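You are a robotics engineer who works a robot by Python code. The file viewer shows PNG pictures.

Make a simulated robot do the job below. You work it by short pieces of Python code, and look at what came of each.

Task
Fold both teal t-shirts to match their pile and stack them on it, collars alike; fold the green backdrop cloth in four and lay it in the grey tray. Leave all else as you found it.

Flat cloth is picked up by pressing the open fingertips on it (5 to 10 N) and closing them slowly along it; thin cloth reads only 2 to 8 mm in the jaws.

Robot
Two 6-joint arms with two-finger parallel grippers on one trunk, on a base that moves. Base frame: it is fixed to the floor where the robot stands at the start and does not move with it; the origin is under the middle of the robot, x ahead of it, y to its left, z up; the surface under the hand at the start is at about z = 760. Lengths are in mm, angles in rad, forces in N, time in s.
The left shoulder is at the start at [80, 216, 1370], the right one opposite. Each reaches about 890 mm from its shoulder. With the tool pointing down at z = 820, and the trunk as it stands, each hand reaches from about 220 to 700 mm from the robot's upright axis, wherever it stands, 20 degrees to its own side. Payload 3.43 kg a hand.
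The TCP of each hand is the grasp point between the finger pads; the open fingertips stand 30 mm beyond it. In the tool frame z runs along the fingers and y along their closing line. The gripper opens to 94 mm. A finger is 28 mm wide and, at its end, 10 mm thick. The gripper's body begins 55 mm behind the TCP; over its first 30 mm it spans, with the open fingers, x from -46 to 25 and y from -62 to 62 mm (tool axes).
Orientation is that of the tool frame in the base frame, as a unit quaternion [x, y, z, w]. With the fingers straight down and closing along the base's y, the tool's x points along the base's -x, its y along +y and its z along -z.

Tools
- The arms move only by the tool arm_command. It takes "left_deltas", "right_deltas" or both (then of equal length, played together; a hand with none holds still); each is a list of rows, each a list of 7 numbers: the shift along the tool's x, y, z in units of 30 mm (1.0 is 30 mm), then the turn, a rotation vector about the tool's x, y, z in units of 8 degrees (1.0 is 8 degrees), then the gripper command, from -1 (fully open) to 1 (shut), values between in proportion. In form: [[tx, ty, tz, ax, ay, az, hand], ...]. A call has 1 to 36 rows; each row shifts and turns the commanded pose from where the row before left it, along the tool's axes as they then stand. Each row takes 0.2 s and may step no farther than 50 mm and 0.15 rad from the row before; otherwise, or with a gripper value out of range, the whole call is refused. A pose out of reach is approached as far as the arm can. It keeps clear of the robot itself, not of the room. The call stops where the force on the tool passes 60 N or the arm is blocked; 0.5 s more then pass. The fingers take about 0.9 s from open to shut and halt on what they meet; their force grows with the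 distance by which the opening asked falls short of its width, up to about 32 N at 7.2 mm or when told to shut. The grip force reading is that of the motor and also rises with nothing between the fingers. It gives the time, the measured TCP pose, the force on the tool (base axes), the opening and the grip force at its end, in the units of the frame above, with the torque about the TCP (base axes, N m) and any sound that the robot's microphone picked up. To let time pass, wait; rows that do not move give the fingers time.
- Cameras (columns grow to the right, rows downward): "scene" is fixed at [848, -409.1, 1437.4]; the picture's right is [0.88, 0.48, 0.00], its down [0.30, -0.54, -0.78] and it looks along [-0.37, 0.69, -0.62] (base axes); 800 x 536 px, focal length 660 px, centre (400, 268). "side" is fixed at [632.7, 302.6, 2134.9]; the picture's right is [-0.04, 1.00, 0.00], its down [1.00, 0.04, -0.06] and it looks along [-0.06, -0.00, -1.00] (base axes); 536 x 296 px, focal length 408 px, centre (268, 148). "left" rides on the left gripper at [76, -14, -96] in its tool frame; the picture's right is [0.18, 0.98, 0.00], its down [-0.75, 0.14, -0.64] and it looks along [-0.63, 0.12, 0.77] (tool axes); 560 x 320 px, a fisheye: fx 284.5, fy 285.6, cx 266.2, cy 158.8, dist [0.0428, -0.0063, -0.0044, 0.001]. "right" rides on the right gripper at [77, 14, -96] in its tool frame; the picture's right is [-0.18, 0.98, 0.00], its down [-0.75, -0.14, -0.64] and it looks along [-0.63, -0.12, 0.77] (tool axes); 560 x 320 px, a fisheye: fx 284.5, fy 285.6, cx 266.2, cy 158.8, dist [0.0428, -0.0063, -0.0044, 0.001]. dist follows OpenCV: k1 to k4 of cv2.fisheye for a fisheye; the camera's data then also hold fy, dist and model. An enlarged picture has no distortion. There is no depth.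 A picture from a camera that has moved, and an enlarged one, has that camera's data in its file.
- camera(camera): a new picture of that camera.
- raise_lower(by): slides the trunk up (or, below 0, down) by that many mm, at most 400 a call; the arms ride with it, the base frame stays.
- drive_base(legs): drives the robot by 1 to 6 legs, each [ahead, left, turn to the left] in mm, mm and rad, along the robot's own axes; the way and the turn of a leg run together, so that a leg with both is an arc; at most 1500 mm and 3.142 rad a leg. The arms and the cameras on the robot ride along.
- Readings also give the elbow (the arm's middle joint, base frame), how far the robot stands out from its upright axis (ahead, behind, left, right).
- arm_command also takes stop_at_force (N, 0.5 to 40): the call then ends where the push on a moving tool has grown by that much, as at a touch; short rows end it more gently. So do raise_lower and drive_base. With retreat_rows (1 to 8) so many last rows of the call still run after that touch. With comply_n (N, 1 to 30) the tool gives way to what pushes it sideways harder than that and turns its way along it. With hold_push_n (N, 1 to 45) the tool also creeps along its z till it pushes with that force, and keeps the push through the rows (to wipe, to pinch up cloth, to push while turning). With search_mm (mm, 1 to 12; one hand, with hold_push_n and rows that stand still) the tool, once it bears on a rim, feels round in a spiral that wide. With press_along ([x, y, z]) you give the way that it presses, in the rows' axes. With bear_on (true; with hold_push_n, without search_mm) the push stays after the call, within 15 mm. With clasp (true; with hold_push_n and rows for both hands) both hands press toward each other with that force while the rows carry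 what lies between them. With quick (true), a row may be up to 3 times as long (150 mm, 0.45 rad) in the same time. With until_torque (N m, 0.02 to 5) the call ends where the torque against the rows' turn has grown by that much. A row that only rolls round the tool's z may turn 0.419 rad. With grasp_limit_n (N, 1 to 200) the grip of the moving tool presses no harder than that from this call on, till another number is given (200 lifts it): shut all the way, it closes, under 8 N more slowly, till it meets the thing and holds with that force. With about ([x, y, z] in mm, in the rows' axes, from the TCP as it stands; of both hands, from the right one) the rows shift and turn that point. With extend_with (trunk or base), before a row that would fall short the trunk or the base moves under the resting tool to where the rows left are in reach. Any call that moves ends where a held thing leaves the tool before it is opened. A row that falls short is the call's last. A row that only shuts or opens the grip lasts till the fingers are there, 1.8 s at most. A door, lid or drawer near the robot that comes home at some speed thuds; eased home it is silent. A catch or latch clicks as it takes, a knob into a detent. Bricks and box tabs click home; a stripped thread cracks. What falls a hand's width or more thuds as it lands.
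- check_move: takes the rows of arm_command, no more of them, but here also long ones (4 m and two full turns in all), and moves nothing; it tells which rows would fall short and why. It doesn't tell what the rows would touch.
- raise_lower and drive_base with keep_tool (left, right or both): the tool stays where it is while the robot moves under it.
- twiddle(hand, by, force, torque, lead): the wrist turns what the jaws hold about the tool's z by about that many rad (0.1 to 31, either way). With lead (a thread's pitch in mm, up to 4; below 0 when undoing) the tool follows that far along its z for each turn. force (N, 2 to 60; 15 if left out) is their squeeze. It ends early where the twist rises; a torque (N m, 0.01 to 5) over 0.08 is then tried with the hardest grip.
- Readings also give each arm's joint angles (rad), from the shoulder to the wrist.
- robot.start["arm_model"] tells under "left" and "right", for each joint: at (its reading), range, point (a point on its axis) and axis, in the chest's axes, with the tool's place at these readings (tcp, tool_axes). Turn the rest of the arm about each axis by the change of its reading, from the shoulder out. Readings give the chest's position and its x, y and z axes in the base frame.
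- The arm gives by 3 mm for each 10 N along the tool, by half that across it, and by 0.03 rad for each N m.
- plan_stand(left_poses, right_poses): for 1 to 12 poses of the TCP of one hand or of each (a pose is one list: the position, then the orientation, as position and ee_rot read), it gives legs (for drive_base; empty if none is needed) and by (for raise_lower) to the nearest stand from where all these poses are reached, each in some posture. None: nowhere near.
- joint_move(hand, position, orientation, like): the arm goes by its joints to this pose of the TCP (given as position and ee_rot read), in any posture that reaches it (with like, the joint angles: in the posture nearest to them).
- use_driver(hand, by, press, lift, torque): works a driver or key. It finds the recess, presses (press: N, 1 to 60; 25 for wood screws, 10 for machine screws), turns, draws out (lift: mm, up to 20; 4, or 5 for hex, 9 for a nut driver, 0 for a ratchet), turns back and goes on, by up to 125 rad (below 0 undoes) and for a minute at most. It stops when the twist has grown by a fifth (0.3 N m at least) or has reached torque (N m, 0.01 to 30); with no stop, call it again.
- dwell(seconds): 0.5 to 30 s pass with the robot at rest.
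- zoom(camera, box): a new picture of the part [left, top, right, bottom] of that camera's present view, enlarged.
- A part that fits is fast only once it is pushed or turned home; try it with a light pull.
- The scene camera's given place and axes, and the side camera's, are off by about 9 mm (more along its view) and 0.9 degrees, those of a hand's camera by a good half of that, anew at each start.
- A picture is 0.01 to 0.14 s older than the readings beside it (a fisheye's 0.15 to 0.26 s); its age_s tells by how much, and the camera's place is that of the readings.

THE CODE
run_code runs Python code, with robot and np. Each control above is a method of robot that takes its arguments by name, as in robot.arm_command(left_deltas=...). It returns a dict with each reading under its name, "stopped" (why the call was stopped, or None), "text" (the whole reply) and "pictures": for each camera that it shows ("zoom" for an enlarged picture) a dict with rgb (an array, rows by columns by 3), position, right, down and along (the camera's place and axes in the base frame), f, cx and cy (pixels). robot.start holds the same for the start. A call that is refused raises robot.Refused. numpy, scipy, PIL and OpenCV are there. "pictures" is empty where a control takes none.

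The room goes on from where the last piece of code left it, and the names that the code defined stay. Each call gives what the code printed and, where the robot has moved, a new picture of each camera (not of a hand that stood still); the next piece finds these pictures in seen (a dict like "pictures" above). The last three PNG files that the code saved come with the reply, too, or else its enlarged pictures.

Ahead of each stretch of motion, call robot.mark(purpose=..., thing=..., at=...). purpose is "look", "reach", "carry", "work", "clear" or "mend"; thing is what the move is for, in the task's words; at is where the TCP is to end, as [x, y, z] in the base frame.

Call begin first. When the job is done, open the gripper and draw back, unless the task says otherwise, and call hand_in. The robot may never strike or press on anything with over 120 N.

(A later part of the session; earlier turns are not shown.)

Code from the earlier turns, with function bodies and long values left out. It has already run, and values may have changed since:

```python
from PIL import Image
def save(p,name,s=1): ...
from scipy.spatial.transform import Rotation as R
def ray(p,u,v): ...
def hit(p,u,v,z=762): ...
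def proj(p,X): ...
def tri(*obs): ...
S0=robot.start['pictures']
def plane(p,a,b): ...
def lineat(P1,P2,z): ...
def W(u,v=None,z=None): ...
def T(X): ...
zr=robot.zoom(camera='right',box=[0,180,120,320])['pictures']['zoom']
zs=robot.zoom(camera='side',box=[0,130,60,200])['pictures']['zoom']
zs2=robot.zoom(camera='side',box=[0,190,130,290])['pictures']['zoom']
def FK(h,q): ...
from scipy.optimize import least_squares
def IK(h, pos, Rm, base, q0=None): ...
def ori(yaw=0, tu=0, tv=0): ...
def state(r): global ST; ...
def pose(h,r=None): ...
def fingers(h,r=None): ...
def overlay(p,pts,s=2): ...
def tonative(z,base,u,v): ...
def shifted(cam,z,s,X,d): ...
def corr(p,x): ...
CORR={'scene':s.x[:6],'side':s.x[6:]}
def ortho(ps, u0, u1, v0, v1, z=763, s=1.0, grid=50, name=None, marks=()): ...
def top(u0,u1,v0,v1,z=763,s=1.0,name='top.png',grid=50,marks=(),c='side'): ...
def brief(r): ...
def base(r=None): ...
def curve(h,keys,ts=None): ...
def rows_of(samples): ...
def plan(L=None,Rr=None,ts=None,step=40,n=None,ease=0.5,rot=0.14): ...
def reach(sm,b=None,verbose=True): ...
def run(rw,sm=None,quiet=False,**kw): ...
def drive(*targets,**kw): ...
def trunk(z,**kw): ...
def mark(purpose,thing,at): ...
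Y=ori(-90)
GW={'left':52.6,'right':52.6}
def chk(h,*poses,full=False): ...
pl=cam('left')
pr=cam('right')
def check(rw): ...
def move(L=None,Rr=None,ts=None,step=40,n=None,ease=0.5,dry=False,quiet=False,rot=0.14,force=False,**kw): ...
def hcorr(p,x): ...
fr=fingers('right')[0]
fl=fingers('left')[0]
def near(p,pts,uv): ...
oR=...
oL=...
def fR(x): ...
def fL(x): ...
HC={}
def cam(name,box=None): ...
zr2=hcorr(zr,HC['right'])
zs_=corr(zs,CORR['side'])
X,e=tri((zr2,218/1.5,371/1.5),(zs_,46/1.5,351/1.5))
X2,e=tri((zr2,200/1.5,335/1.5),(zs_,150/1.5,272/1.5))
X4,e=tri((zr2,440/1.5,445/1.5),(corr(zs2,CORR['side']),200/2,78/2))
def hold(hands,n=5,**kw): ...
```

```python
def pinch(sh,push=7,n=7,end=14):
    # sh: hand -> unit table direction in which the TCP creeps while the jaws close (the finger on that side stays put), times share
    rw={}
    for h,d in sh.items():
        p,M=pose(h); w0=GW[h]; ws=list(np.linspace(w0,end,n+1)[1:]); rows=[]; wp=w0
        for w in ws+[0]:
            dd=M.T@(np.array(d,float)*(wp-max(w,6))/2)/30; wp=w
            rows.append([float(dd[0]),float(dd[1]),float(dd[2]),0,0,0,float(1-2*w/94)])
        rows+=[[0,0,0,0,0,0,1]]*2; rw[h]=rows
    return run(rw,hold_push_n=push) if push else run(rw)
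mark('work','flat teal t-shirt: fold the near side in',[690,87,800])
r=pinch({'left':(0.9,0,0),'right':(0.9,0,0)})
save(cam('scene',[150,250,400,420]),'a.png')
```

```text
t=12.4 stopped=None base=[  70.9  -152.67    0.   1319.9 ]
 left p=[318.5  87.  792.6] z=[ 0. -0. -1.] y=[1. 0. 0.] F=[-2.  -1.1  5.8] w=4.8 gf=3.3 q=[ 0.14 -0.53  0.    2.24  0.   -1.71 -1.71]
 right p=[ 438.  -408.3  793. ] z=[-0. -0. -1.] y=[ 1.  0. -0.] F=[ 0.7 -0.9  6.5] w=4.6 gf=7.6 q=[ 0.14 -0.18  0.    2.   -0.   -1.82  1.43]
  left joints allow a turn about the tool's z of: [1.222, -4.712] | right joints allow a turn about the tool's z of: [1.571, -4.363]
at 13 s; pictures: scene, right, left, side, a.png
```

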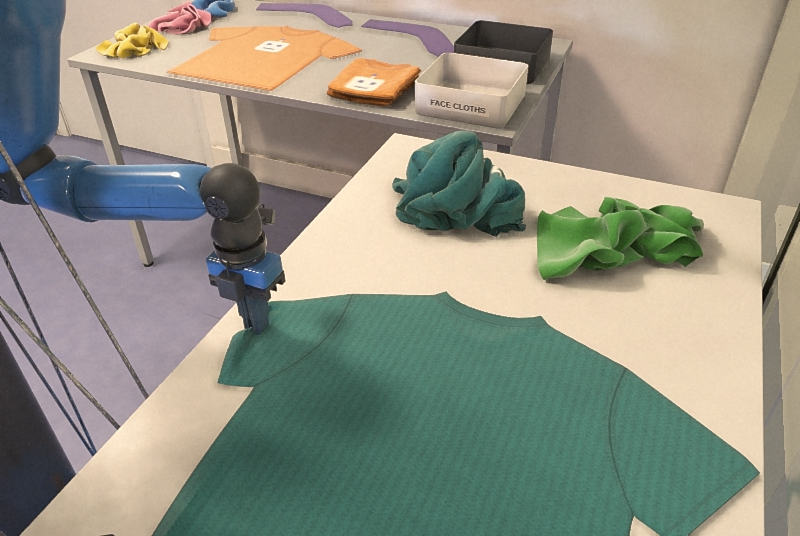

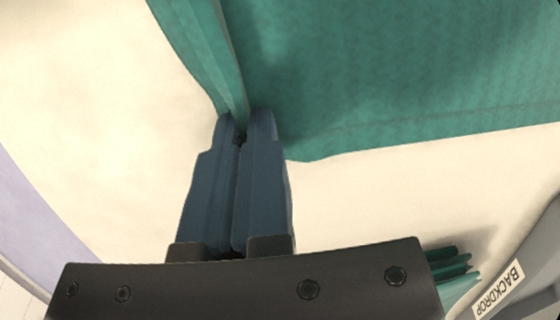

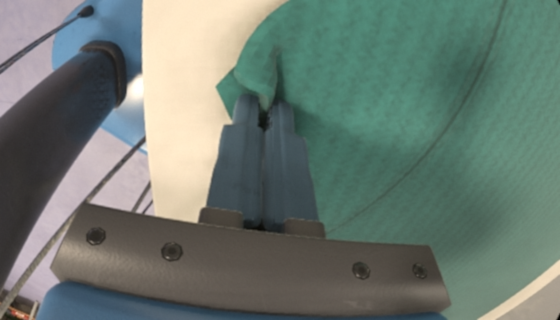

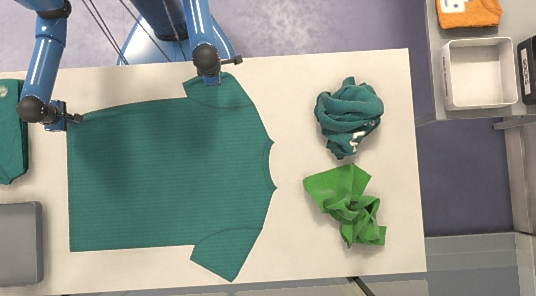

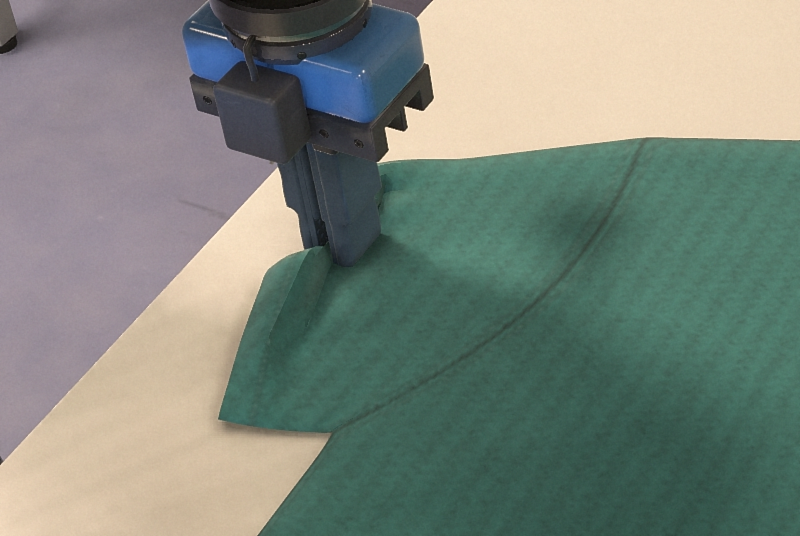

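```python
r=move(L=[((370,87,850),ori(-90,8)),((490,87,890),ori(-90,10)),((600,87,862),ori(-90,0)),((660,87,818),ori(-90,-5))],
       Rr=[((452,-408,822),Y),((490,-408,842),Y),((528,-408,832),Y),((548,-408,816),ori(-90,-4))],ts=[1,2,3,4],n=18)
o=top(230,1030,-500,350,s=1.0)
```

```text
t=16.7 stopped=None base=[  70.9  -152.67    0.   1319.9 ]
 left p=[660.5  85.6 816.6] z=[-0.08 -0.   -1.  ] y=[ 1.   -0.   -0.08] F=[-1.2 -2.  -0.1] w=3.4 gf=31.9 q=[ 0.04  0.5   0.    1.19 -0.   -1.77 -1.61]
 right p=[ 549.1 -408.7  812.7] z=[-0.07  0.   -1.  ] y=[ 1.   -0.   -0.07] F=[ 2.9 -1.8  0.3] w=4.4 gf=7.2 q=[ 0.1   0.17  0.    1.67 -0.01 -1.91  1.48]
  left joints allow a turn about the tool's z of: [1.396, -4.538] | right joints allow a turn about the tool's z of: [1.396, -4.363]
at 17 s; pictures: scene, right, left, side, top.png
```

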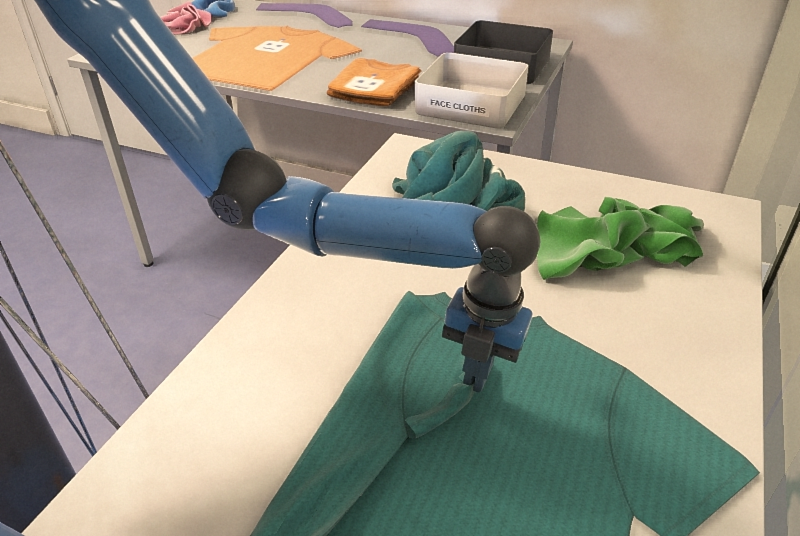

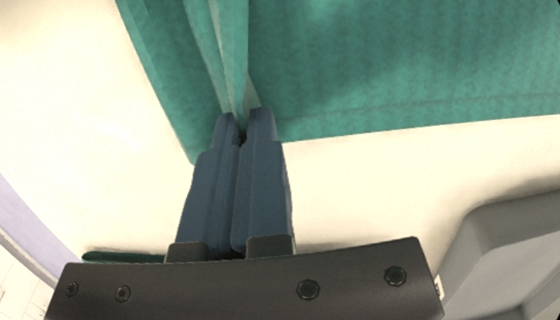

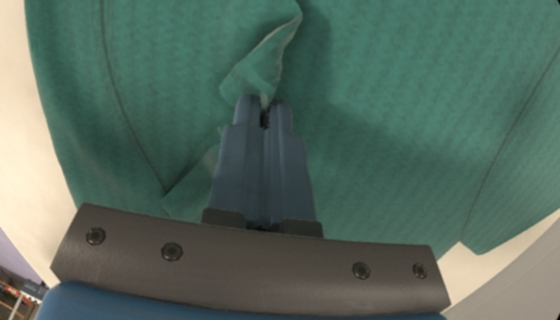

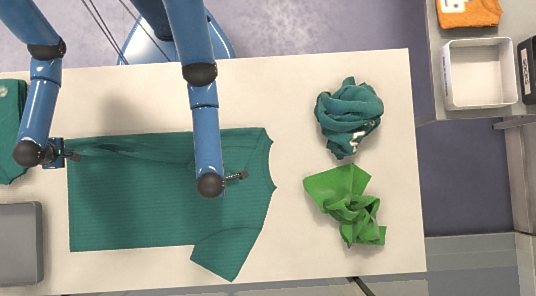

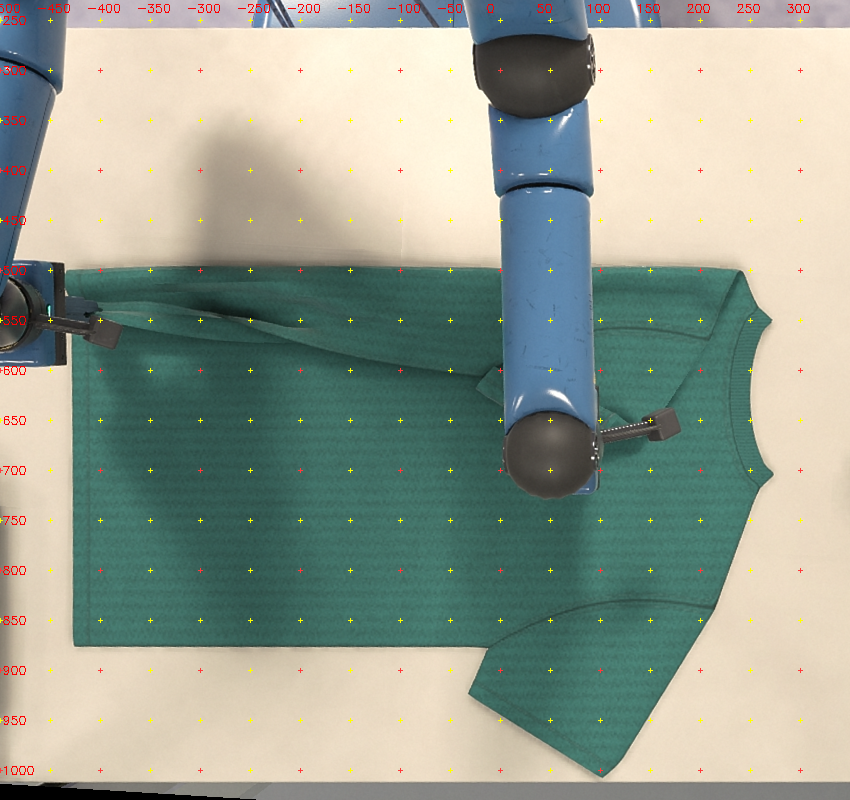

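```python
r=move(L=[((658,87,803),ori(-90,-5),0),((660,87,802),None,40)],Rr=[((546,-408,803),None,0),((548,-408,802),None,40)],ts=[1,3],n=6,ease=0)
save(cam('scene',[250,300,600,536]),'a.png')
```

```text
t=19.7 stopped=None base=[  70.9  -152.67    0.   1319.9 ]
 left p=[659.9  87.5 801.4] z=[-0.09 -0.   -1.  ] y=[ 1.   -0.   -0.09] F=[-1.  -1.3 -0.2] w=40.5 gf=0.1 q=[ 0.04  0.5   0.    1.14 -0.   -1.73 -1.62]
 right p=[ 548.1 -408.5  801.6] z=[-0.07  0.   -1.  ] y=[ 1.   -0.01 -0.07] F=[ 3.7 -2.2  1.4] w=40.1 gf=0.0 q=[ 0.1   0.16  0.    1.64 -0.   -1.88  1.48]
  left joints allow a turn about the tool's z of: [1.396, -4.538] | right joints allow a turn about the tool's z of: [1.396, -4.363]
at 20 s; pictures: scene, right, left, side, a.png
```

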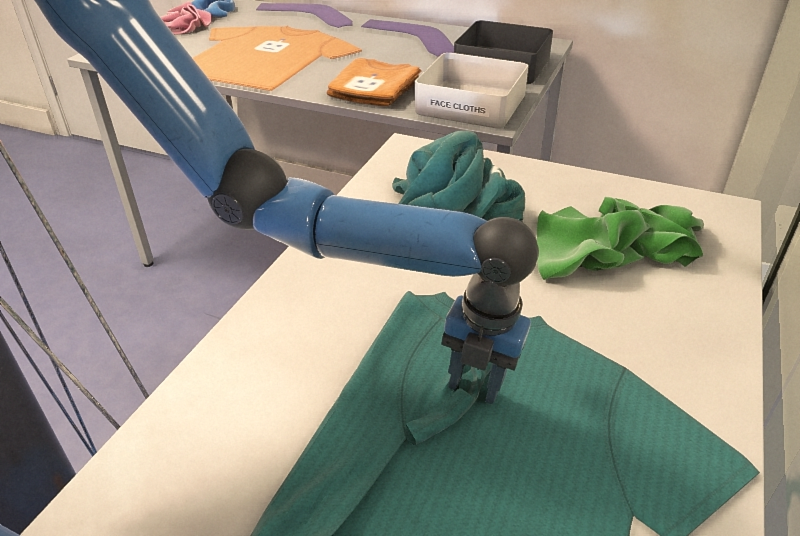

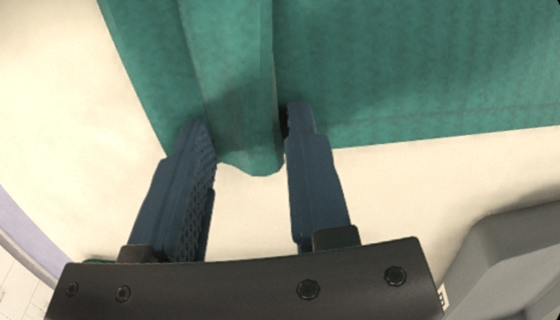

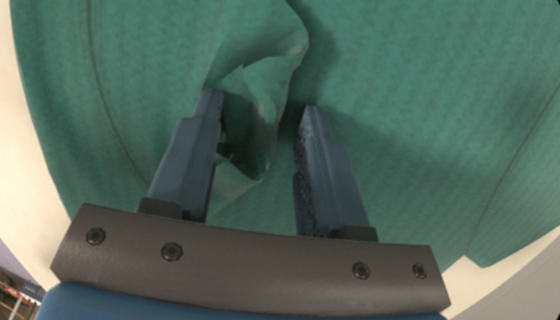

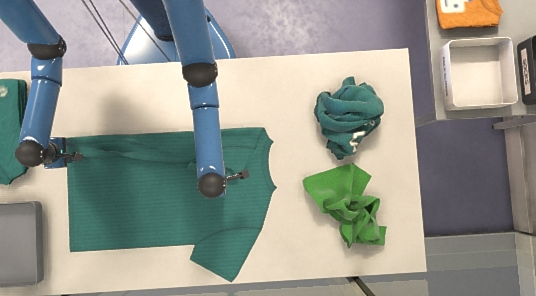

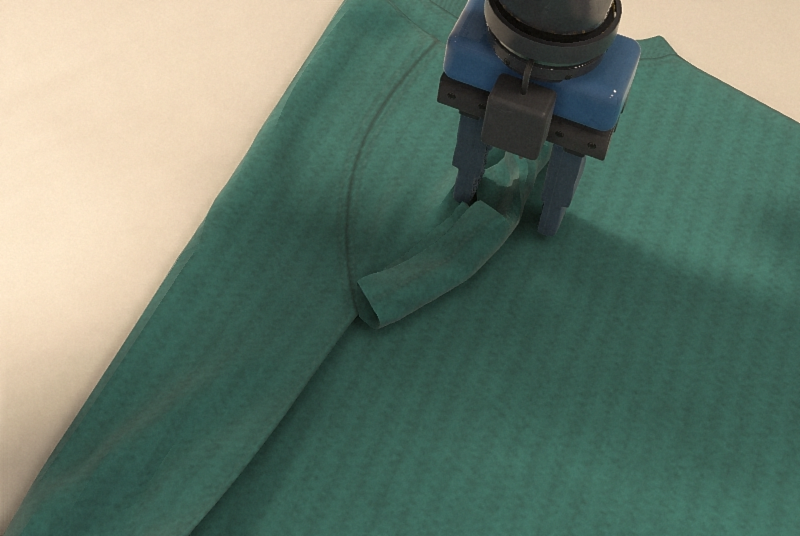

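```python
r=move(L=[((690,86,800),ori(-90,3),40),((745,82,801),ori(-90,8),40),((755,82,835),ori(-90,12),40)],
       Rr=[((578,-406,800),ori(-90,3),40),((630,-404,801),ori(-90,6),40),((640,-404,835),ori(-90,6),40)],ts=[1,2.5,3.3],n=12,ease=0.2)
save(cam('scene',[250,300,600,536]),'a.png')
o=top(430,1030,-500,350,s=1.0)
```

```text
t=22.6 stopped=None base=[  70.9  -152.67    0.   1319.8 ]
 left p=[754.7  81.3 834.8] z=[ 0.2   0.01 -0.98] y=[ 0.98 -0.    0.2 ] F=[-1.2 -0.5  0.1] w=40.5 gf=0.0 q=[ 0.03  0.62  0.    1.03  0.   -1.44 -1.6 ]
 right p=[ 640.  -403.2  835.2] z=[ 0.1  0.  -1. ] y=[1.  0.  0.1] F=[ 2.7 -2.9  1.7] w=40.1 gf=0.0 q=[ 0.08  0.33  0.    1.52  0.01 -1.74  1.5 ]
  left joints allow a turn about the tool's z of: [1.396, -4.538] | right joints allow a turn about the tool's z of: [1.396, -4.363]
at 23 s; pictures: scene, right, left, side, a.png, top.png
```

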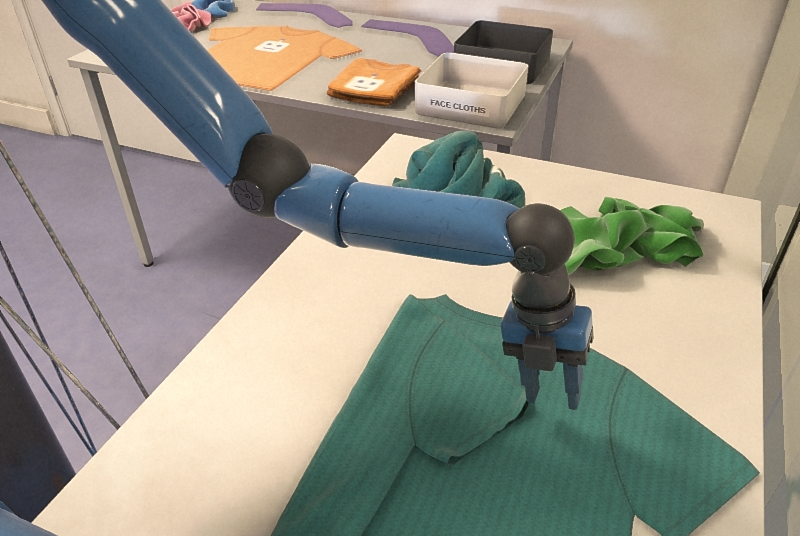

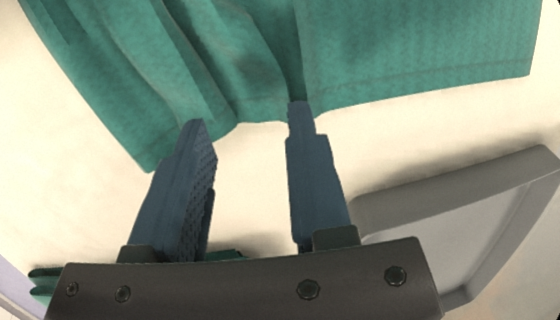

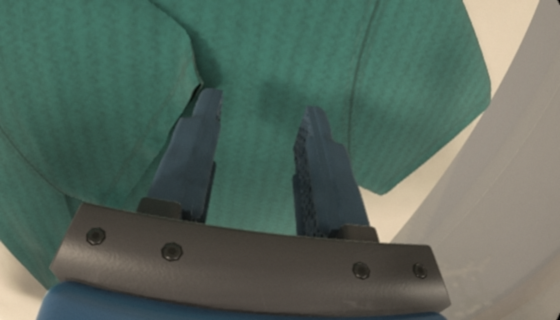

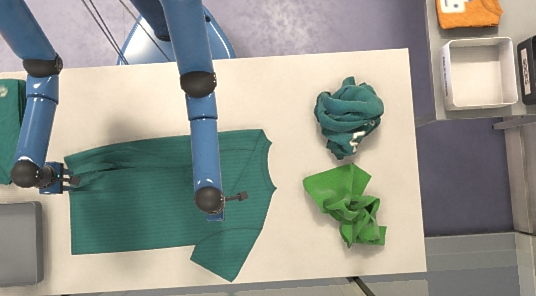

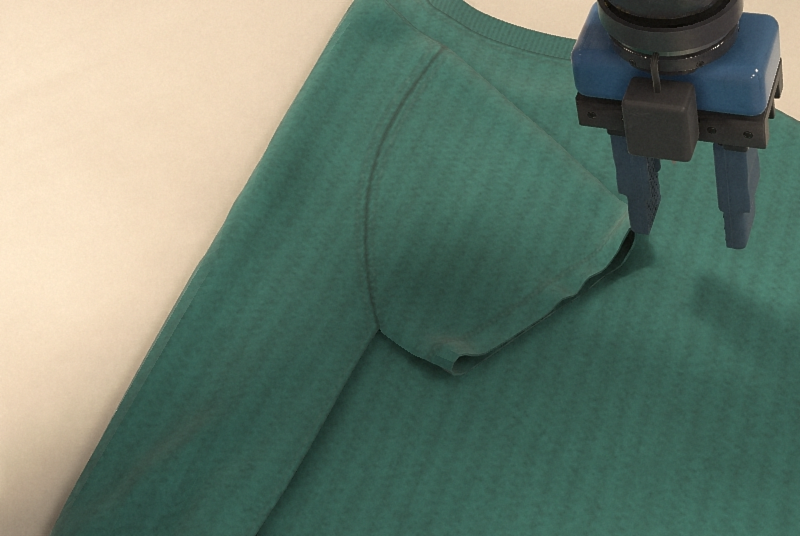

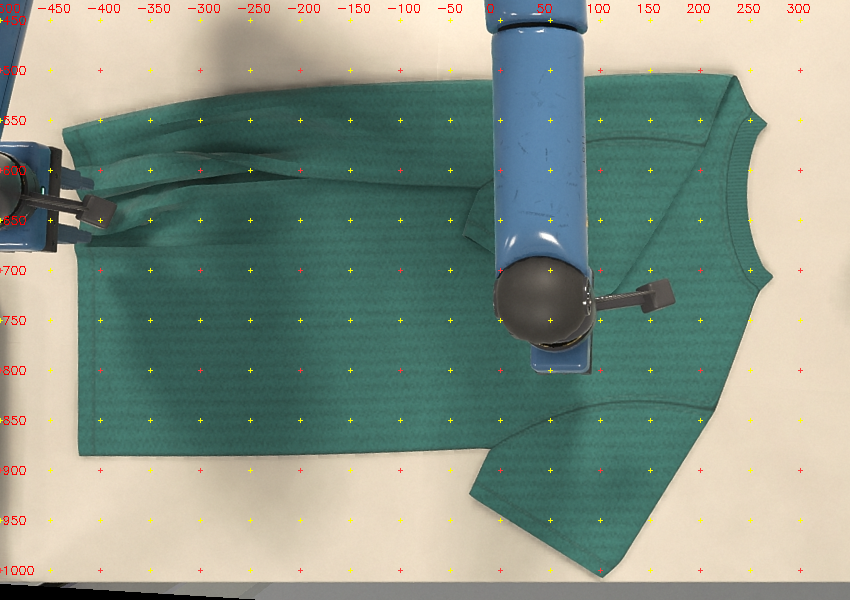

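```python
save(cam('right',[60,0,400,200]),'a.png',2)
o=top(480,780,-480,-100,s=2.5)
```

```text
at 23 s; pictures: a.png, top.png
```

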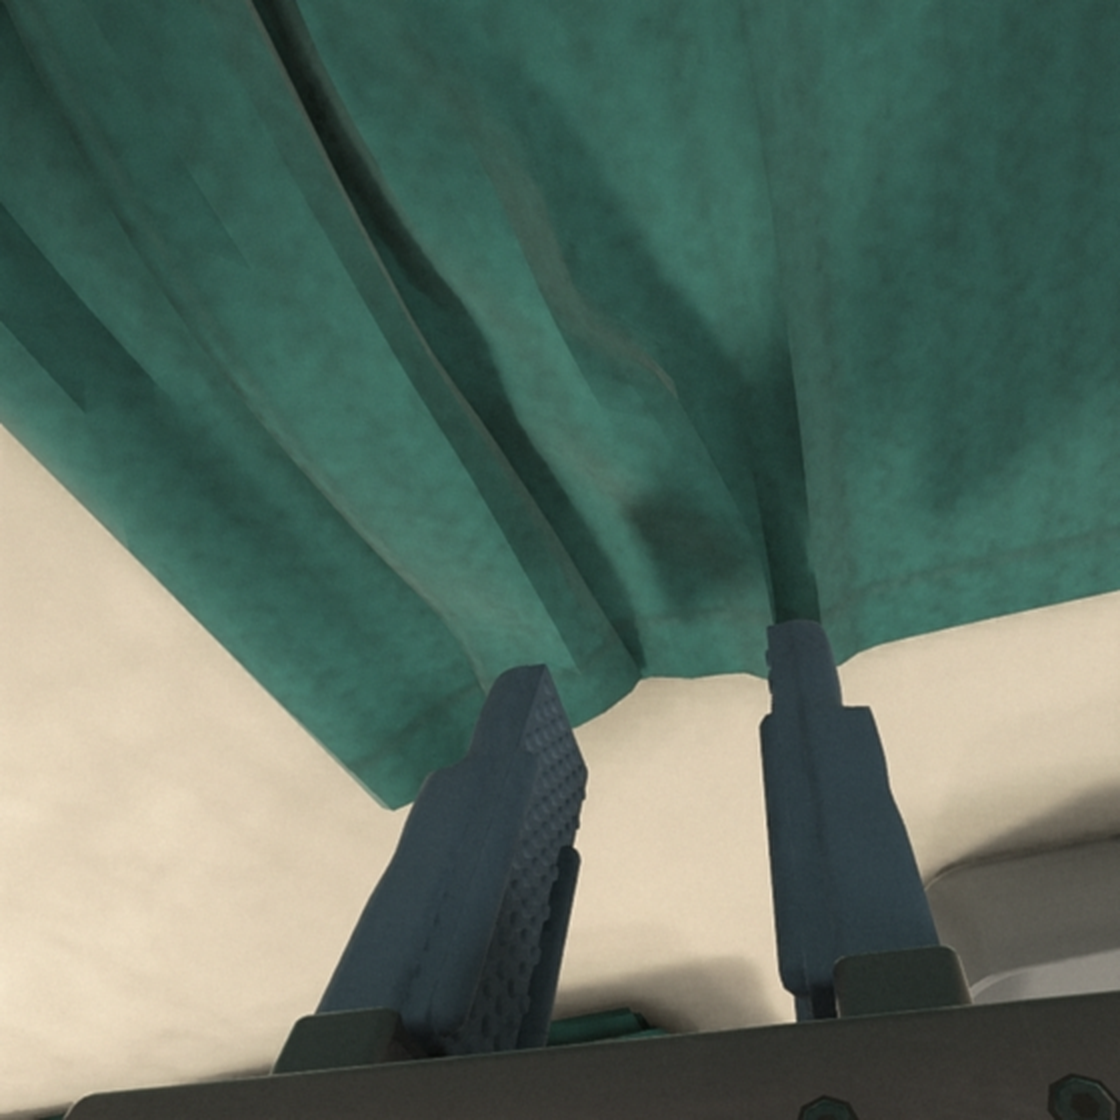

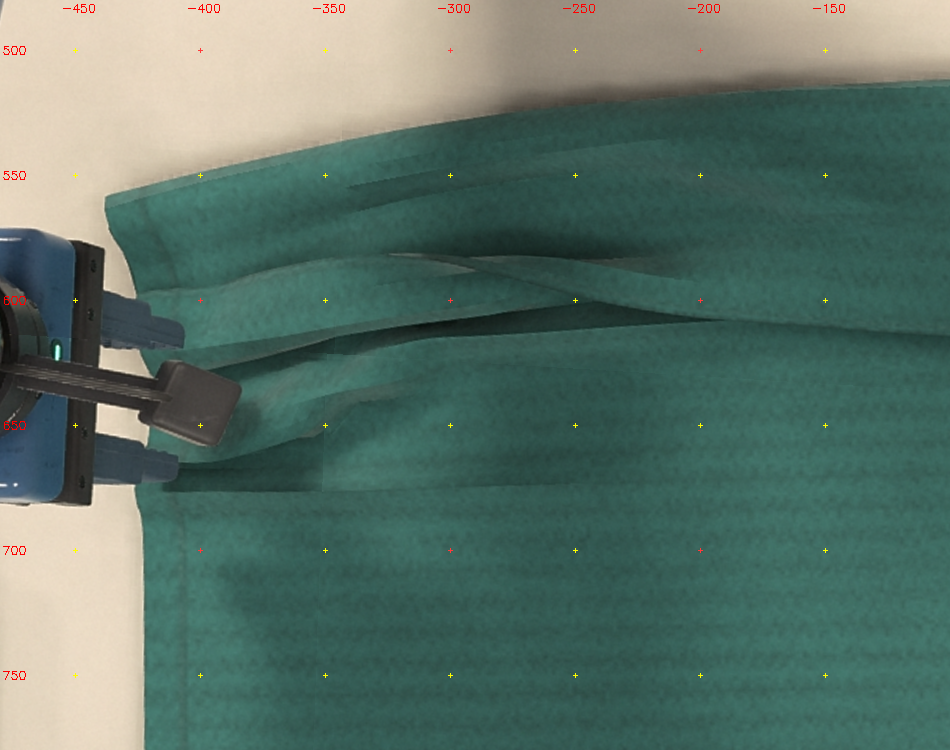

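```python
for v in (130,150,170,190):
  for u in (320,340):
    print(u,v,chk('left',((530,v,800),Y),((420,v,795),Y),((u,v,795),Y))[:110])
for u in (320,340):
    print(u,chk('right',((570,-395,800),Y),((420,-395,795),Y),((u,-395,795),Y))[:110])
```

```text
320 130 left hand would fall short: row 3 (row 3: the arm would meet the robot's body; short by 16.0 mm and 0.0 rad; n
340 130 every row is in reach
320 150 left hand would fall short: row 3 (row 3: the arm would meet the robot's body; short by 31.0 mm and 0.0 rad; n
340 150 left hand would fall short: row 3 (row 3: the arm would meet the robot's body; short by 10.0 mm and 0.0 rad; t
320 170 left hand would fall short: row 3 (row 3: the arm would meet the robot's body; short by 38.0 mm and 0.0 rad; n
340 170 left hand would fall short: row 3 (row 3: the arm would meet the robot's body; short by 18.0 mm and 0.0 rad; n
320 190 left hand would fall short: row 3 (row 3: the arm would meet the robot's body; short by 41.0 mm and 0.0 rad; n
340 190 left hand would fall short: row 3 (row 3: the arm would meet the robot's body; short by 20.0 mm and 0.0 rad; n
320 every row is in reach
340 every row is in reach
at 23 s; pictures: scene, side
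```

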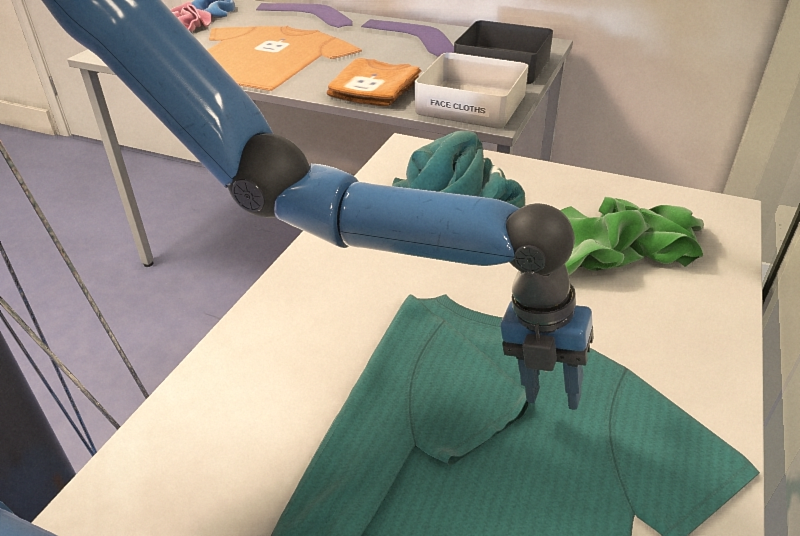

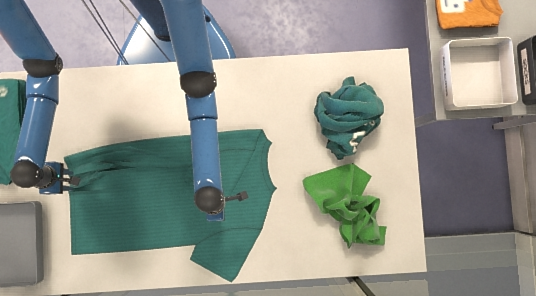

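```python
mark('reach','flat teal t-shirt: slide it toward me',[558,165,796])
r=move(L=[((600,150,835),Y,16),((558,165,804),Y,14)],Rr=[((585,-400,830),Y,16),((570,-400,804),Y,14)],ts=[2,1.2+2],n=8,quiet=True)
r=hold(('left','right'),6,hold_push_n=5)
```

```text
t=26.2 stopped=None base=[  70.9  -152.67    0.   1320.  ]
 left p=[558.7 165.2 794.5] z=[ 0. -0. -1.] y=[ 1. -0.  0.] F=[-2.5 -1.3  4.4] w=13.1 gf=0.1 q=[ 0.25  0.18  0.    1.6   0.   -1.78 -1.82]
 right p=[ 569.6 -400.1  802.2] z=[ 0.01 -0.01 -1.  ] y=[1.   0.   0.01] F=[ 1.1 -1.4  3.9] w=13.1 gf=0.1 q=[ 0.08  0.18  0.    1.63 -0.   -1.8   1.5 ]
  left joints allow a turn about the tool's z of: [1.047, -4.712] | right joints allow a turn about the tool's z of: [1.396, -4.363]
at 26 s; pictures: scene, right, left, side
```

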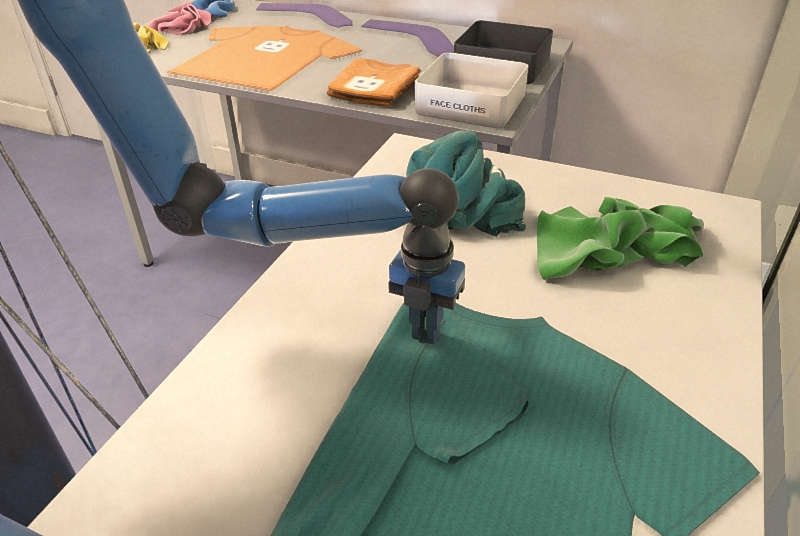

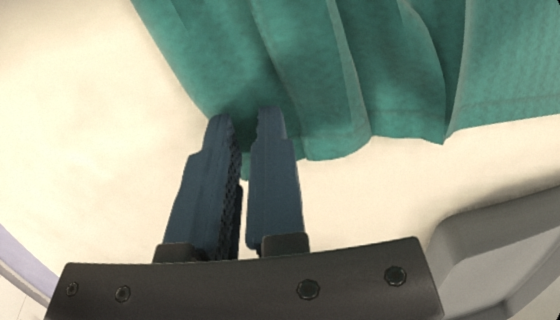

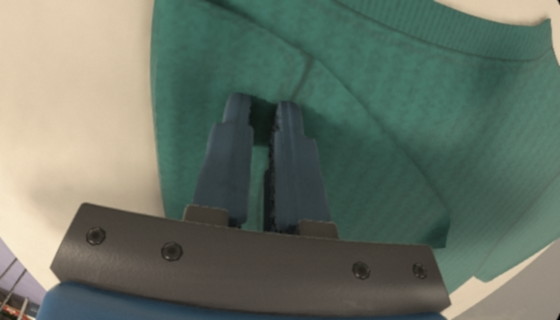

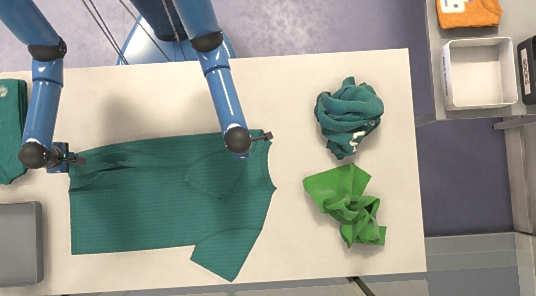

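```python
mark('work','flat teal t-shirt: slide it toward me',[365,165,795])
r=move(Rr=[((570,-400,794),Y,14)],n=3,ease=0)
r=move(Rr=[((515,-396,794),Y,14)],n=6)
o=top(430,1030,-500,350,s=1.0)
```

```text
t=27.1 stopped=None base=[  70.89 -152.77    0.   1320.  ]
 left p=[558.7 165.2 794.5] z=[ 0. -0. -1.] y=[ 1. -0.  0.] F=[-2.1 -1.8  4.6] w=13.1 gf=0.1 q=[ 0.25  0.18  0.    1.6   0.   -1.78 -1.82]
 right p=[ 569.7 -400.2  795.3] z=[ 0.  0. -1.] y=[1. 0. 0.] F=[ 2.5 -1.9  4.7] w=13.1 gf=0.0 q=[ 0.08  0.18  0.    1.6   0.   -1.78  1.49]
  right joints allow a turn about the tool's z of: [1.396, -4.363]
t=28.7 stopped=None base=[  70.9  -152.67    0.   1319.9 ]
 left p=[558.9 165.3 794.4] z=[ 0. -0. -1.] y=[ 1. -0.  0.] F=[-2.7 -1.5  4.9] w=13.1 gf=0.1 q=[ 0.25  0.18  0.    1.6   0.   -1.78 -1.82]
 right p=[ 515.7 -395.7  795.1] z=[ 0.01 -0.   -1.  ] y=[1.   0.   0.01] F=[ 4.4 -1.8  5.5] w=13.3 gf=0.3 q=[ 0.08  0.03  0.    1.79  0.   -1.81  1.5 ]
  right joints allow a turn about the tool's z of: [1.396, -4.363]
at 29 s; pictures: scene, right, side, top.png
```

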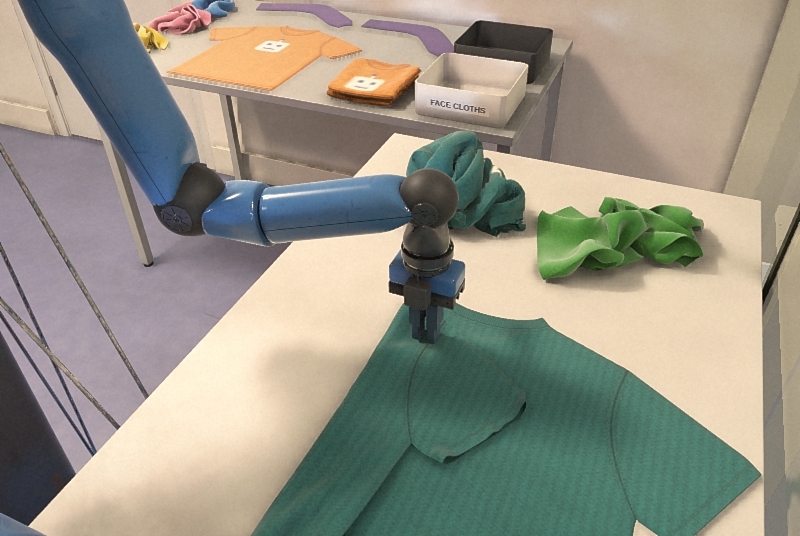

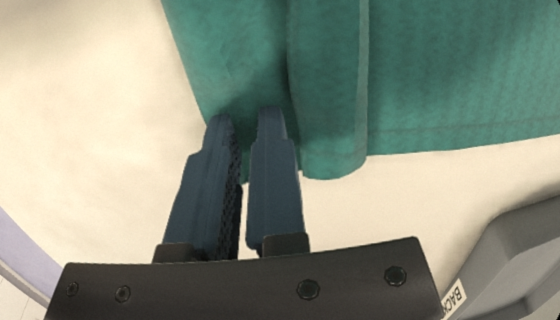

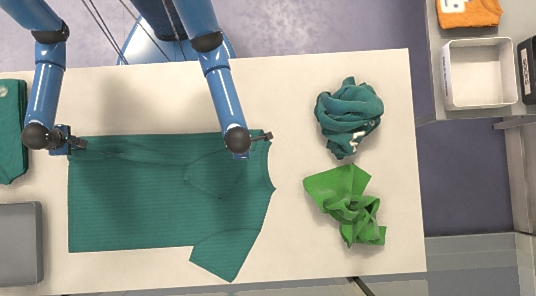

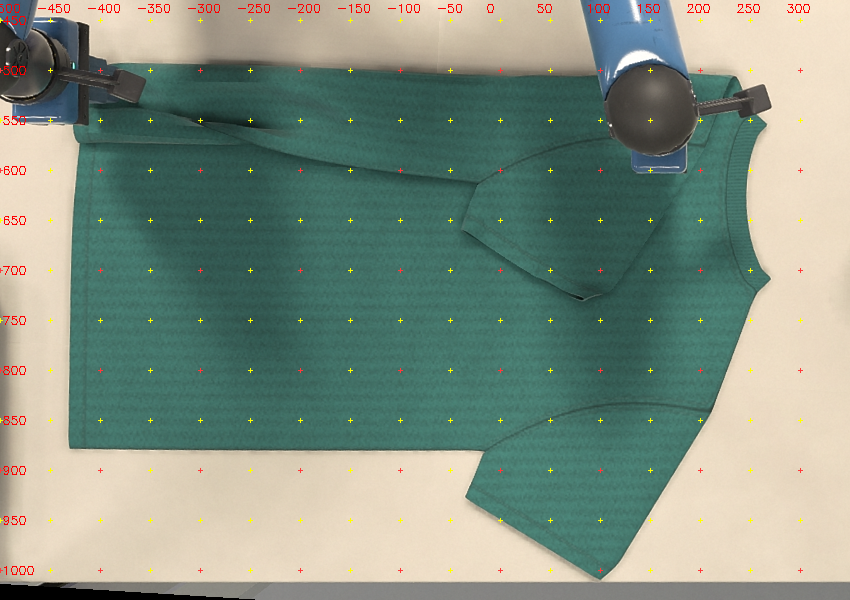

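```python
def rel(h,d,M=None,w=None): 
    p,M0=pose(h); return (p+np.array(d,float),M0 if M is None else M,w)
r=move(L=[rel('left',(-194,0,0))],Rr=[rel('right',(-190,-2,0))],n=12)
o=top(230,880,-500,350,s=1.0)
```

```text
t=31.8 stopped=None base=[  70.9  -152.67    0.   1319.9 ]
 left p=[365.7 165.7 794.5] z=[ 0.01 -0.   -1.  ] y=[ 1.   -0.    0.01] F=[ 1.1 -1.2  5.3] w=13.1 gf=0.0 q=[ 0.45 -0.32  0.    2.12  0.   -1.79 -2.03]
 right p=[ 325.  -397.2  795.7] z=[ 0. -0. -1.] y=[1. 0. 0.] F=[ 1.2 -0.7  3.3] w=13.1 gf=0.0 q=[ 0.16 -0.51  0.    2.24  0.   -1.74  1.41]
  left joints allow a turn about the tool's z of: [0.873, -4.887] | right joints allow a turn about the tool's z of: [1.571, -4.363]
at 32 s; pictures: scene, right, left, side, top.png
```

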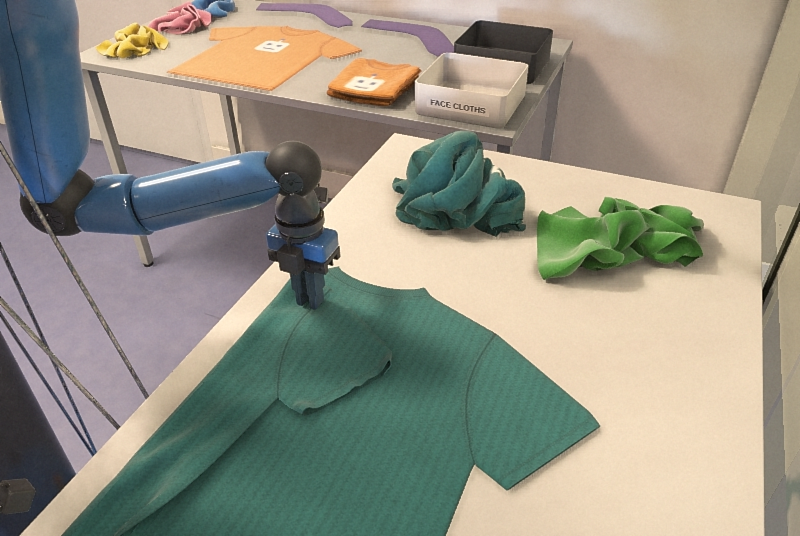

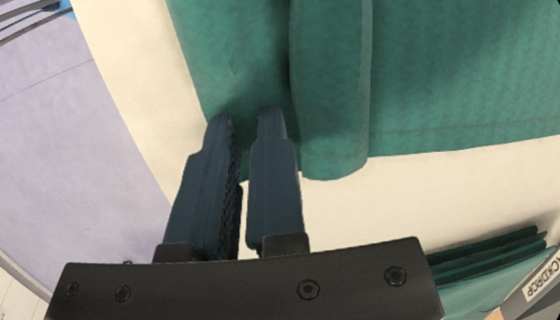

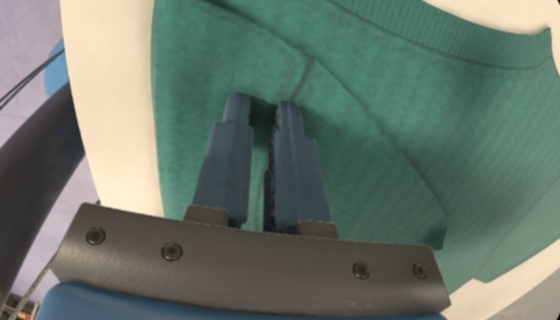

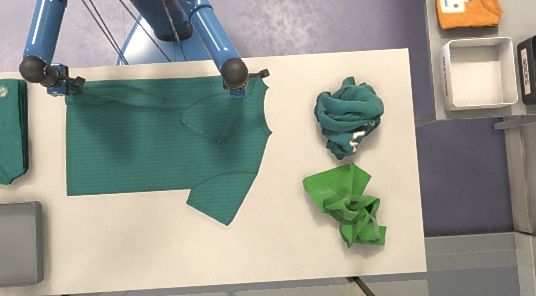

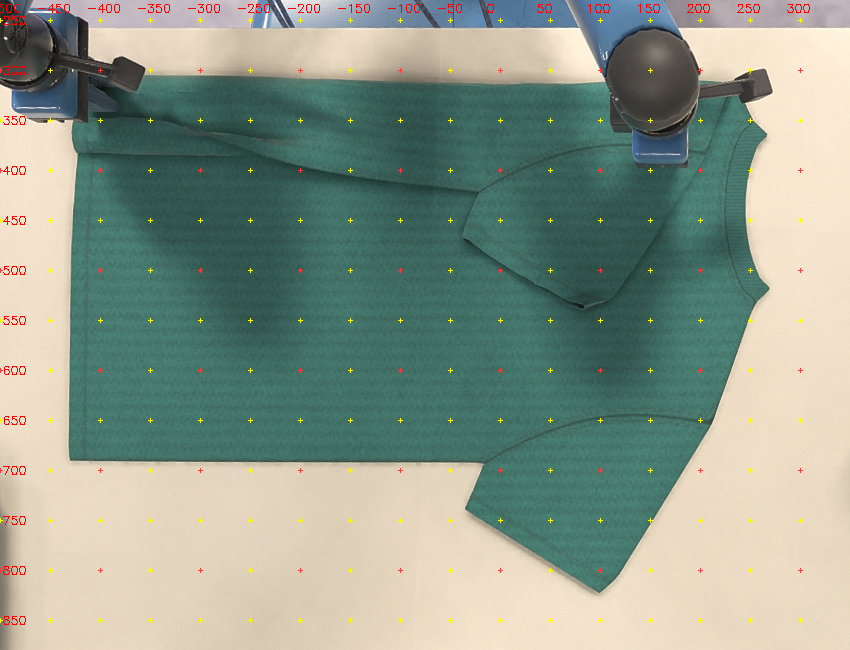

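```python
for cz in (1240,1220,1200):
    print(cz,IK('left',[788,98,792],Y,(71,-152.7,0,cz))[:2],IK('right',[668,-413,792],Y,(71,-152.7,0,cz))[:2])
mark('reach','flat teal t-shirt, far sleeve and hem corner',[788,98,795])
r=move(L=[((375,163,825),Y,14),((560,130,890),ori(-90,6),36),((720,100,920),Y,36)],Rr=[((332,-397,828),Y,14),((500,-405,885),ori(-90,8),34),((668,-413,915),ori(-90,2),34)],ts=[1,3,5],step=45)
trunk(1215)
```

```text
1240 (array([ 0.06,  1.05,  0.  ,  0.33,  0.  , -1.38, -1.63]), np.float64(2.0774260269913958e-13)) (array([ 0.09,  0.5 ,  0.  ,  1.37, -0.  , -1.87,  1.48]), np.float64(3.5624545414078094e-13))
1220 (array([ 0.06,  0.99,  0.  ,  0.52,  0.  , -1.51, -1.63]), np.float64(3.984370178451355e-13)) (array([ 0.09,  0.51,  0.  ,  1.42, -0.  , -1.93,  1.48]), np.float64(3.690819361873498e-13))
1200 (array([ 0.06,  0.97,  0.  ,  0.63,  0.  , -1.6 , -1.63]), np.float64(1.5174448336012569e-12)) (array([ 0.09,  0.52,  0.  ,  1.46, -0.  , -1.98,  1.48]), np.float64(1.2335109866809248e-13))
t=36.3 stopped=None base=[  70.9  -152.67    0.   1319.9 ]
 left p=[719.   99.6 916.4] z=[-0. -0. -1.] y=[ 1. -0. -0.] F=[-1.  -0.9 -0.3] w=37.0 gf=0.1 q=[ 0.06  0.67  0.    1.21  0.   -1.88 -1.64]
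 right p=[ 668.8 -413.7  911.7] z=[ 0.03 -0.   -1.  ] y=[ 1.   -0.    0.03] F=[ 0.3 -0.1  0.7] w=33.1 gf=0.1 q=[ 0.09  0.51  0.    1.48  0.   -1.96  1.48]
  left joints allow a turn about the tool's z of: [1.222, -4.538] | right joints allow a turn about the tool's z of: [1.396, -4.363]
t=38.1 stopped=None base=[  70.9  -152.67    0.   1215.5 ]
 left p=[719.   99.4 812.1] z=[-0. -0. -1.] y=[ 1. -0. -0.] F=[-1.  -1.7  0.1] w=37.0 gf=0.1 q=[ 0.06  0.67  0.    1.21  0.   -1.88 -1.64]
 right p=[ 669.3 -414.   807.4] z=[ 0.03 -0.   -1.  ] y=[ 1.   -0.    0.03] F=[ 1.9 -1.9  0. ] w=33.1 gf=0.0 q=[ 0.09  0.51  0.    1.48  0.   -1.96  1.48]
at 38 s; pictures: scene, right, left, side
```

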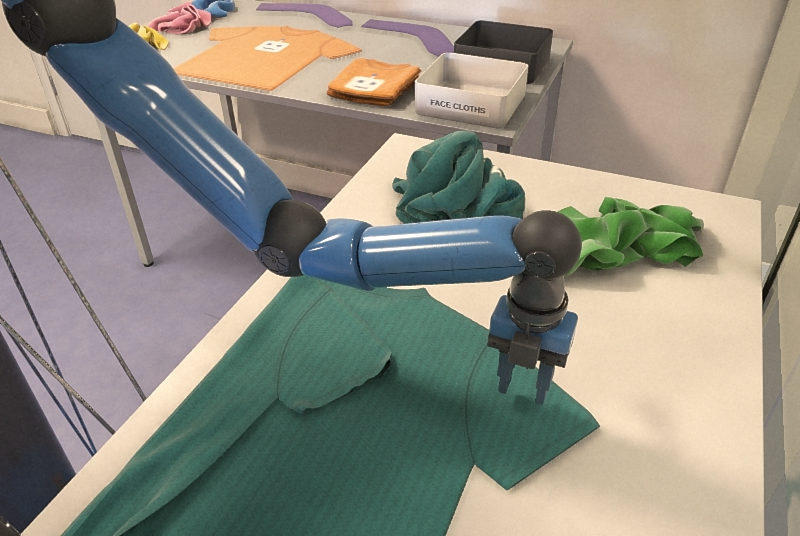

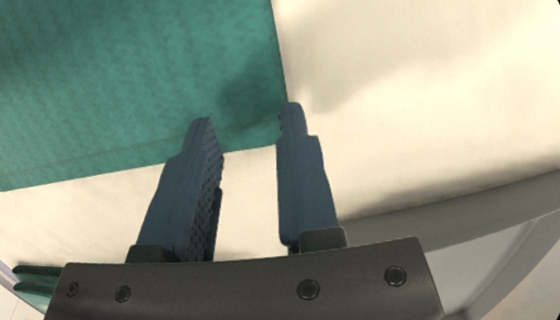

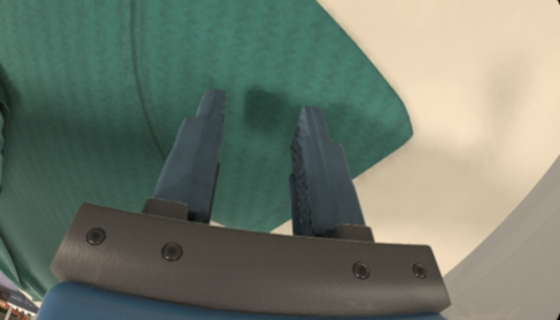

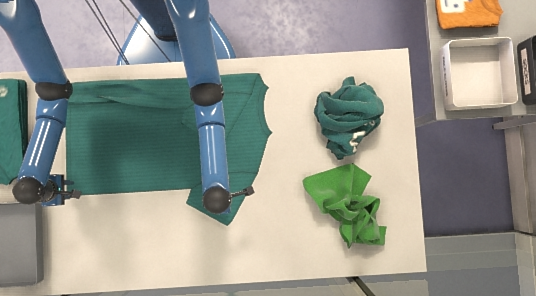

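```python
pl=cam('left'); pr=cam('right')
print('tip',T(hit(pl,413,133)),'edge',T(hit(pr,271,0)),T(hit(pr,286,95)),'hem',T(hit(pr,250,149)),T(hit(pr,50,183)))
r=move(L=[((780,100,806),Y,36),((789,100,798),Y,36),((789,100,790.7),Y,36)],Rr=[((668,-414,803),Y,34),((667,-414,798),Y,34),((667,-414,790.9),Y,34)],ts=[2,3,5],n=7,ease=0.2)
```

```text
tip [820.66  97.04 762.  ] edge [ 691.32 -356.31  762.  ] [ 690.3  -404.56  762.  ] hem [ 664.68 -434.5   762.  ] [ 506.26 -432.5   762.  ]
t=40.2 stopped=None base=[  70.9  -152.67    0.   1215.5 ]
 left p=[789.3 100.2 792.5] z=[ 0.  0. -1.] y=[ 1. -0.  0.] F=[-1.6  0.6  4.3] w=35.1 gf=0.1 q=[ 0.06  0.99  0.    0.53 -0.   -1.52 -1.63]
 right p=[ 666.7 -414.   793.2] z=[ 0.    0.01 -1.  ] y=[ 1. -0.  0.] F=[1.2 0.4 7.7] w=32.9 gf=0.0 q=[ 0.09  0.5   0.    1.44  0.   -1.94  1.48]
  left joints allow a turn about the tool's z of: [1.222, -4.538] | right joints allow a turn about the tool's z of: [1.396, -4.363]
at 40 s; pictures: scene, right, left, side
```

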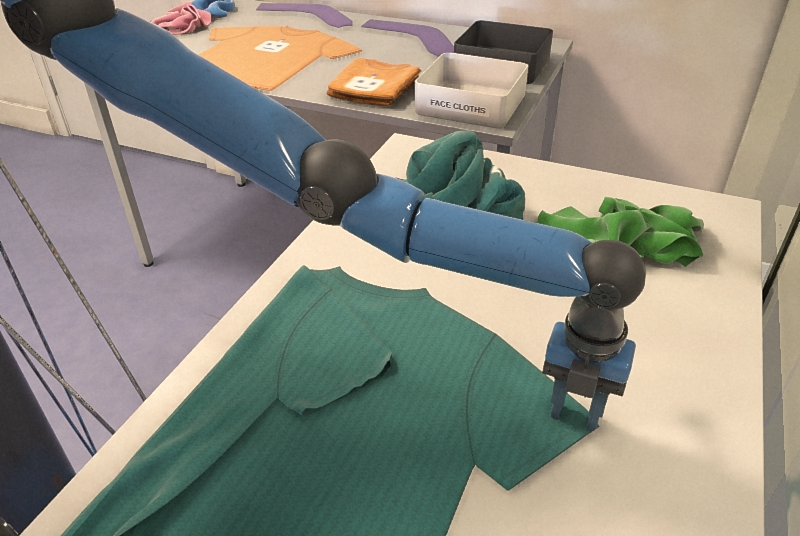

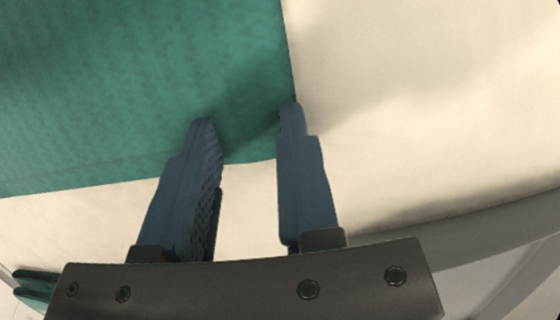

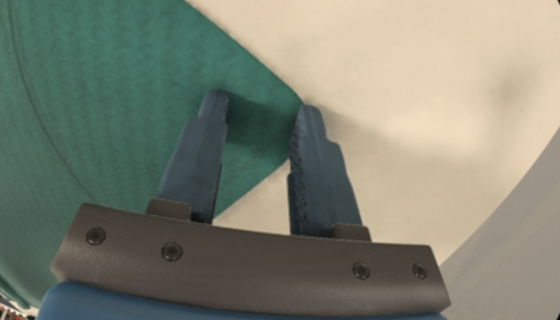

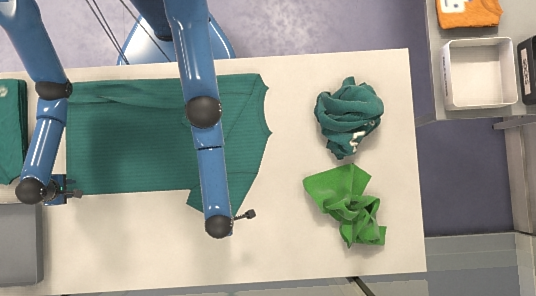

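```python
mark('work','flat teal t-shirt: fold the far side in',[390,100,810])
r=pinch({'left':(-1,0,0),'right':(-1,0,0)},push=None,n=5)
```

```text
t=41.9 stopped=None base=[  70.9  -152.67    0.   1215.5 ]
 left p=[774.7 100.2 792.9] z=[ 0.  0. -1.] y=[ 1. -0.  0.] F=[-0.4 -0.6  4.5] w=5.1 gf=6.6 q=[ 0.06  0.89  0.    0.74 -0.   -1.63 -1.63]
 right p=[ 652.9 -413.9  793.3] z=[ 0. -0. -1.] y=[ 1. -0.  0.] F=[ 2.1 -0.2  6.6] w=4.6 gf=32.2 q=[ 0.09  0.46  0.    1.51  0.   -1.97  1.48]
  left joints allow a turn about the tool's z of: [1.222, -4.538] | right joints allow a turn about the tool's z of: [1.396, -4.363]
at 42 s; pictures: scene, right, left, side
```

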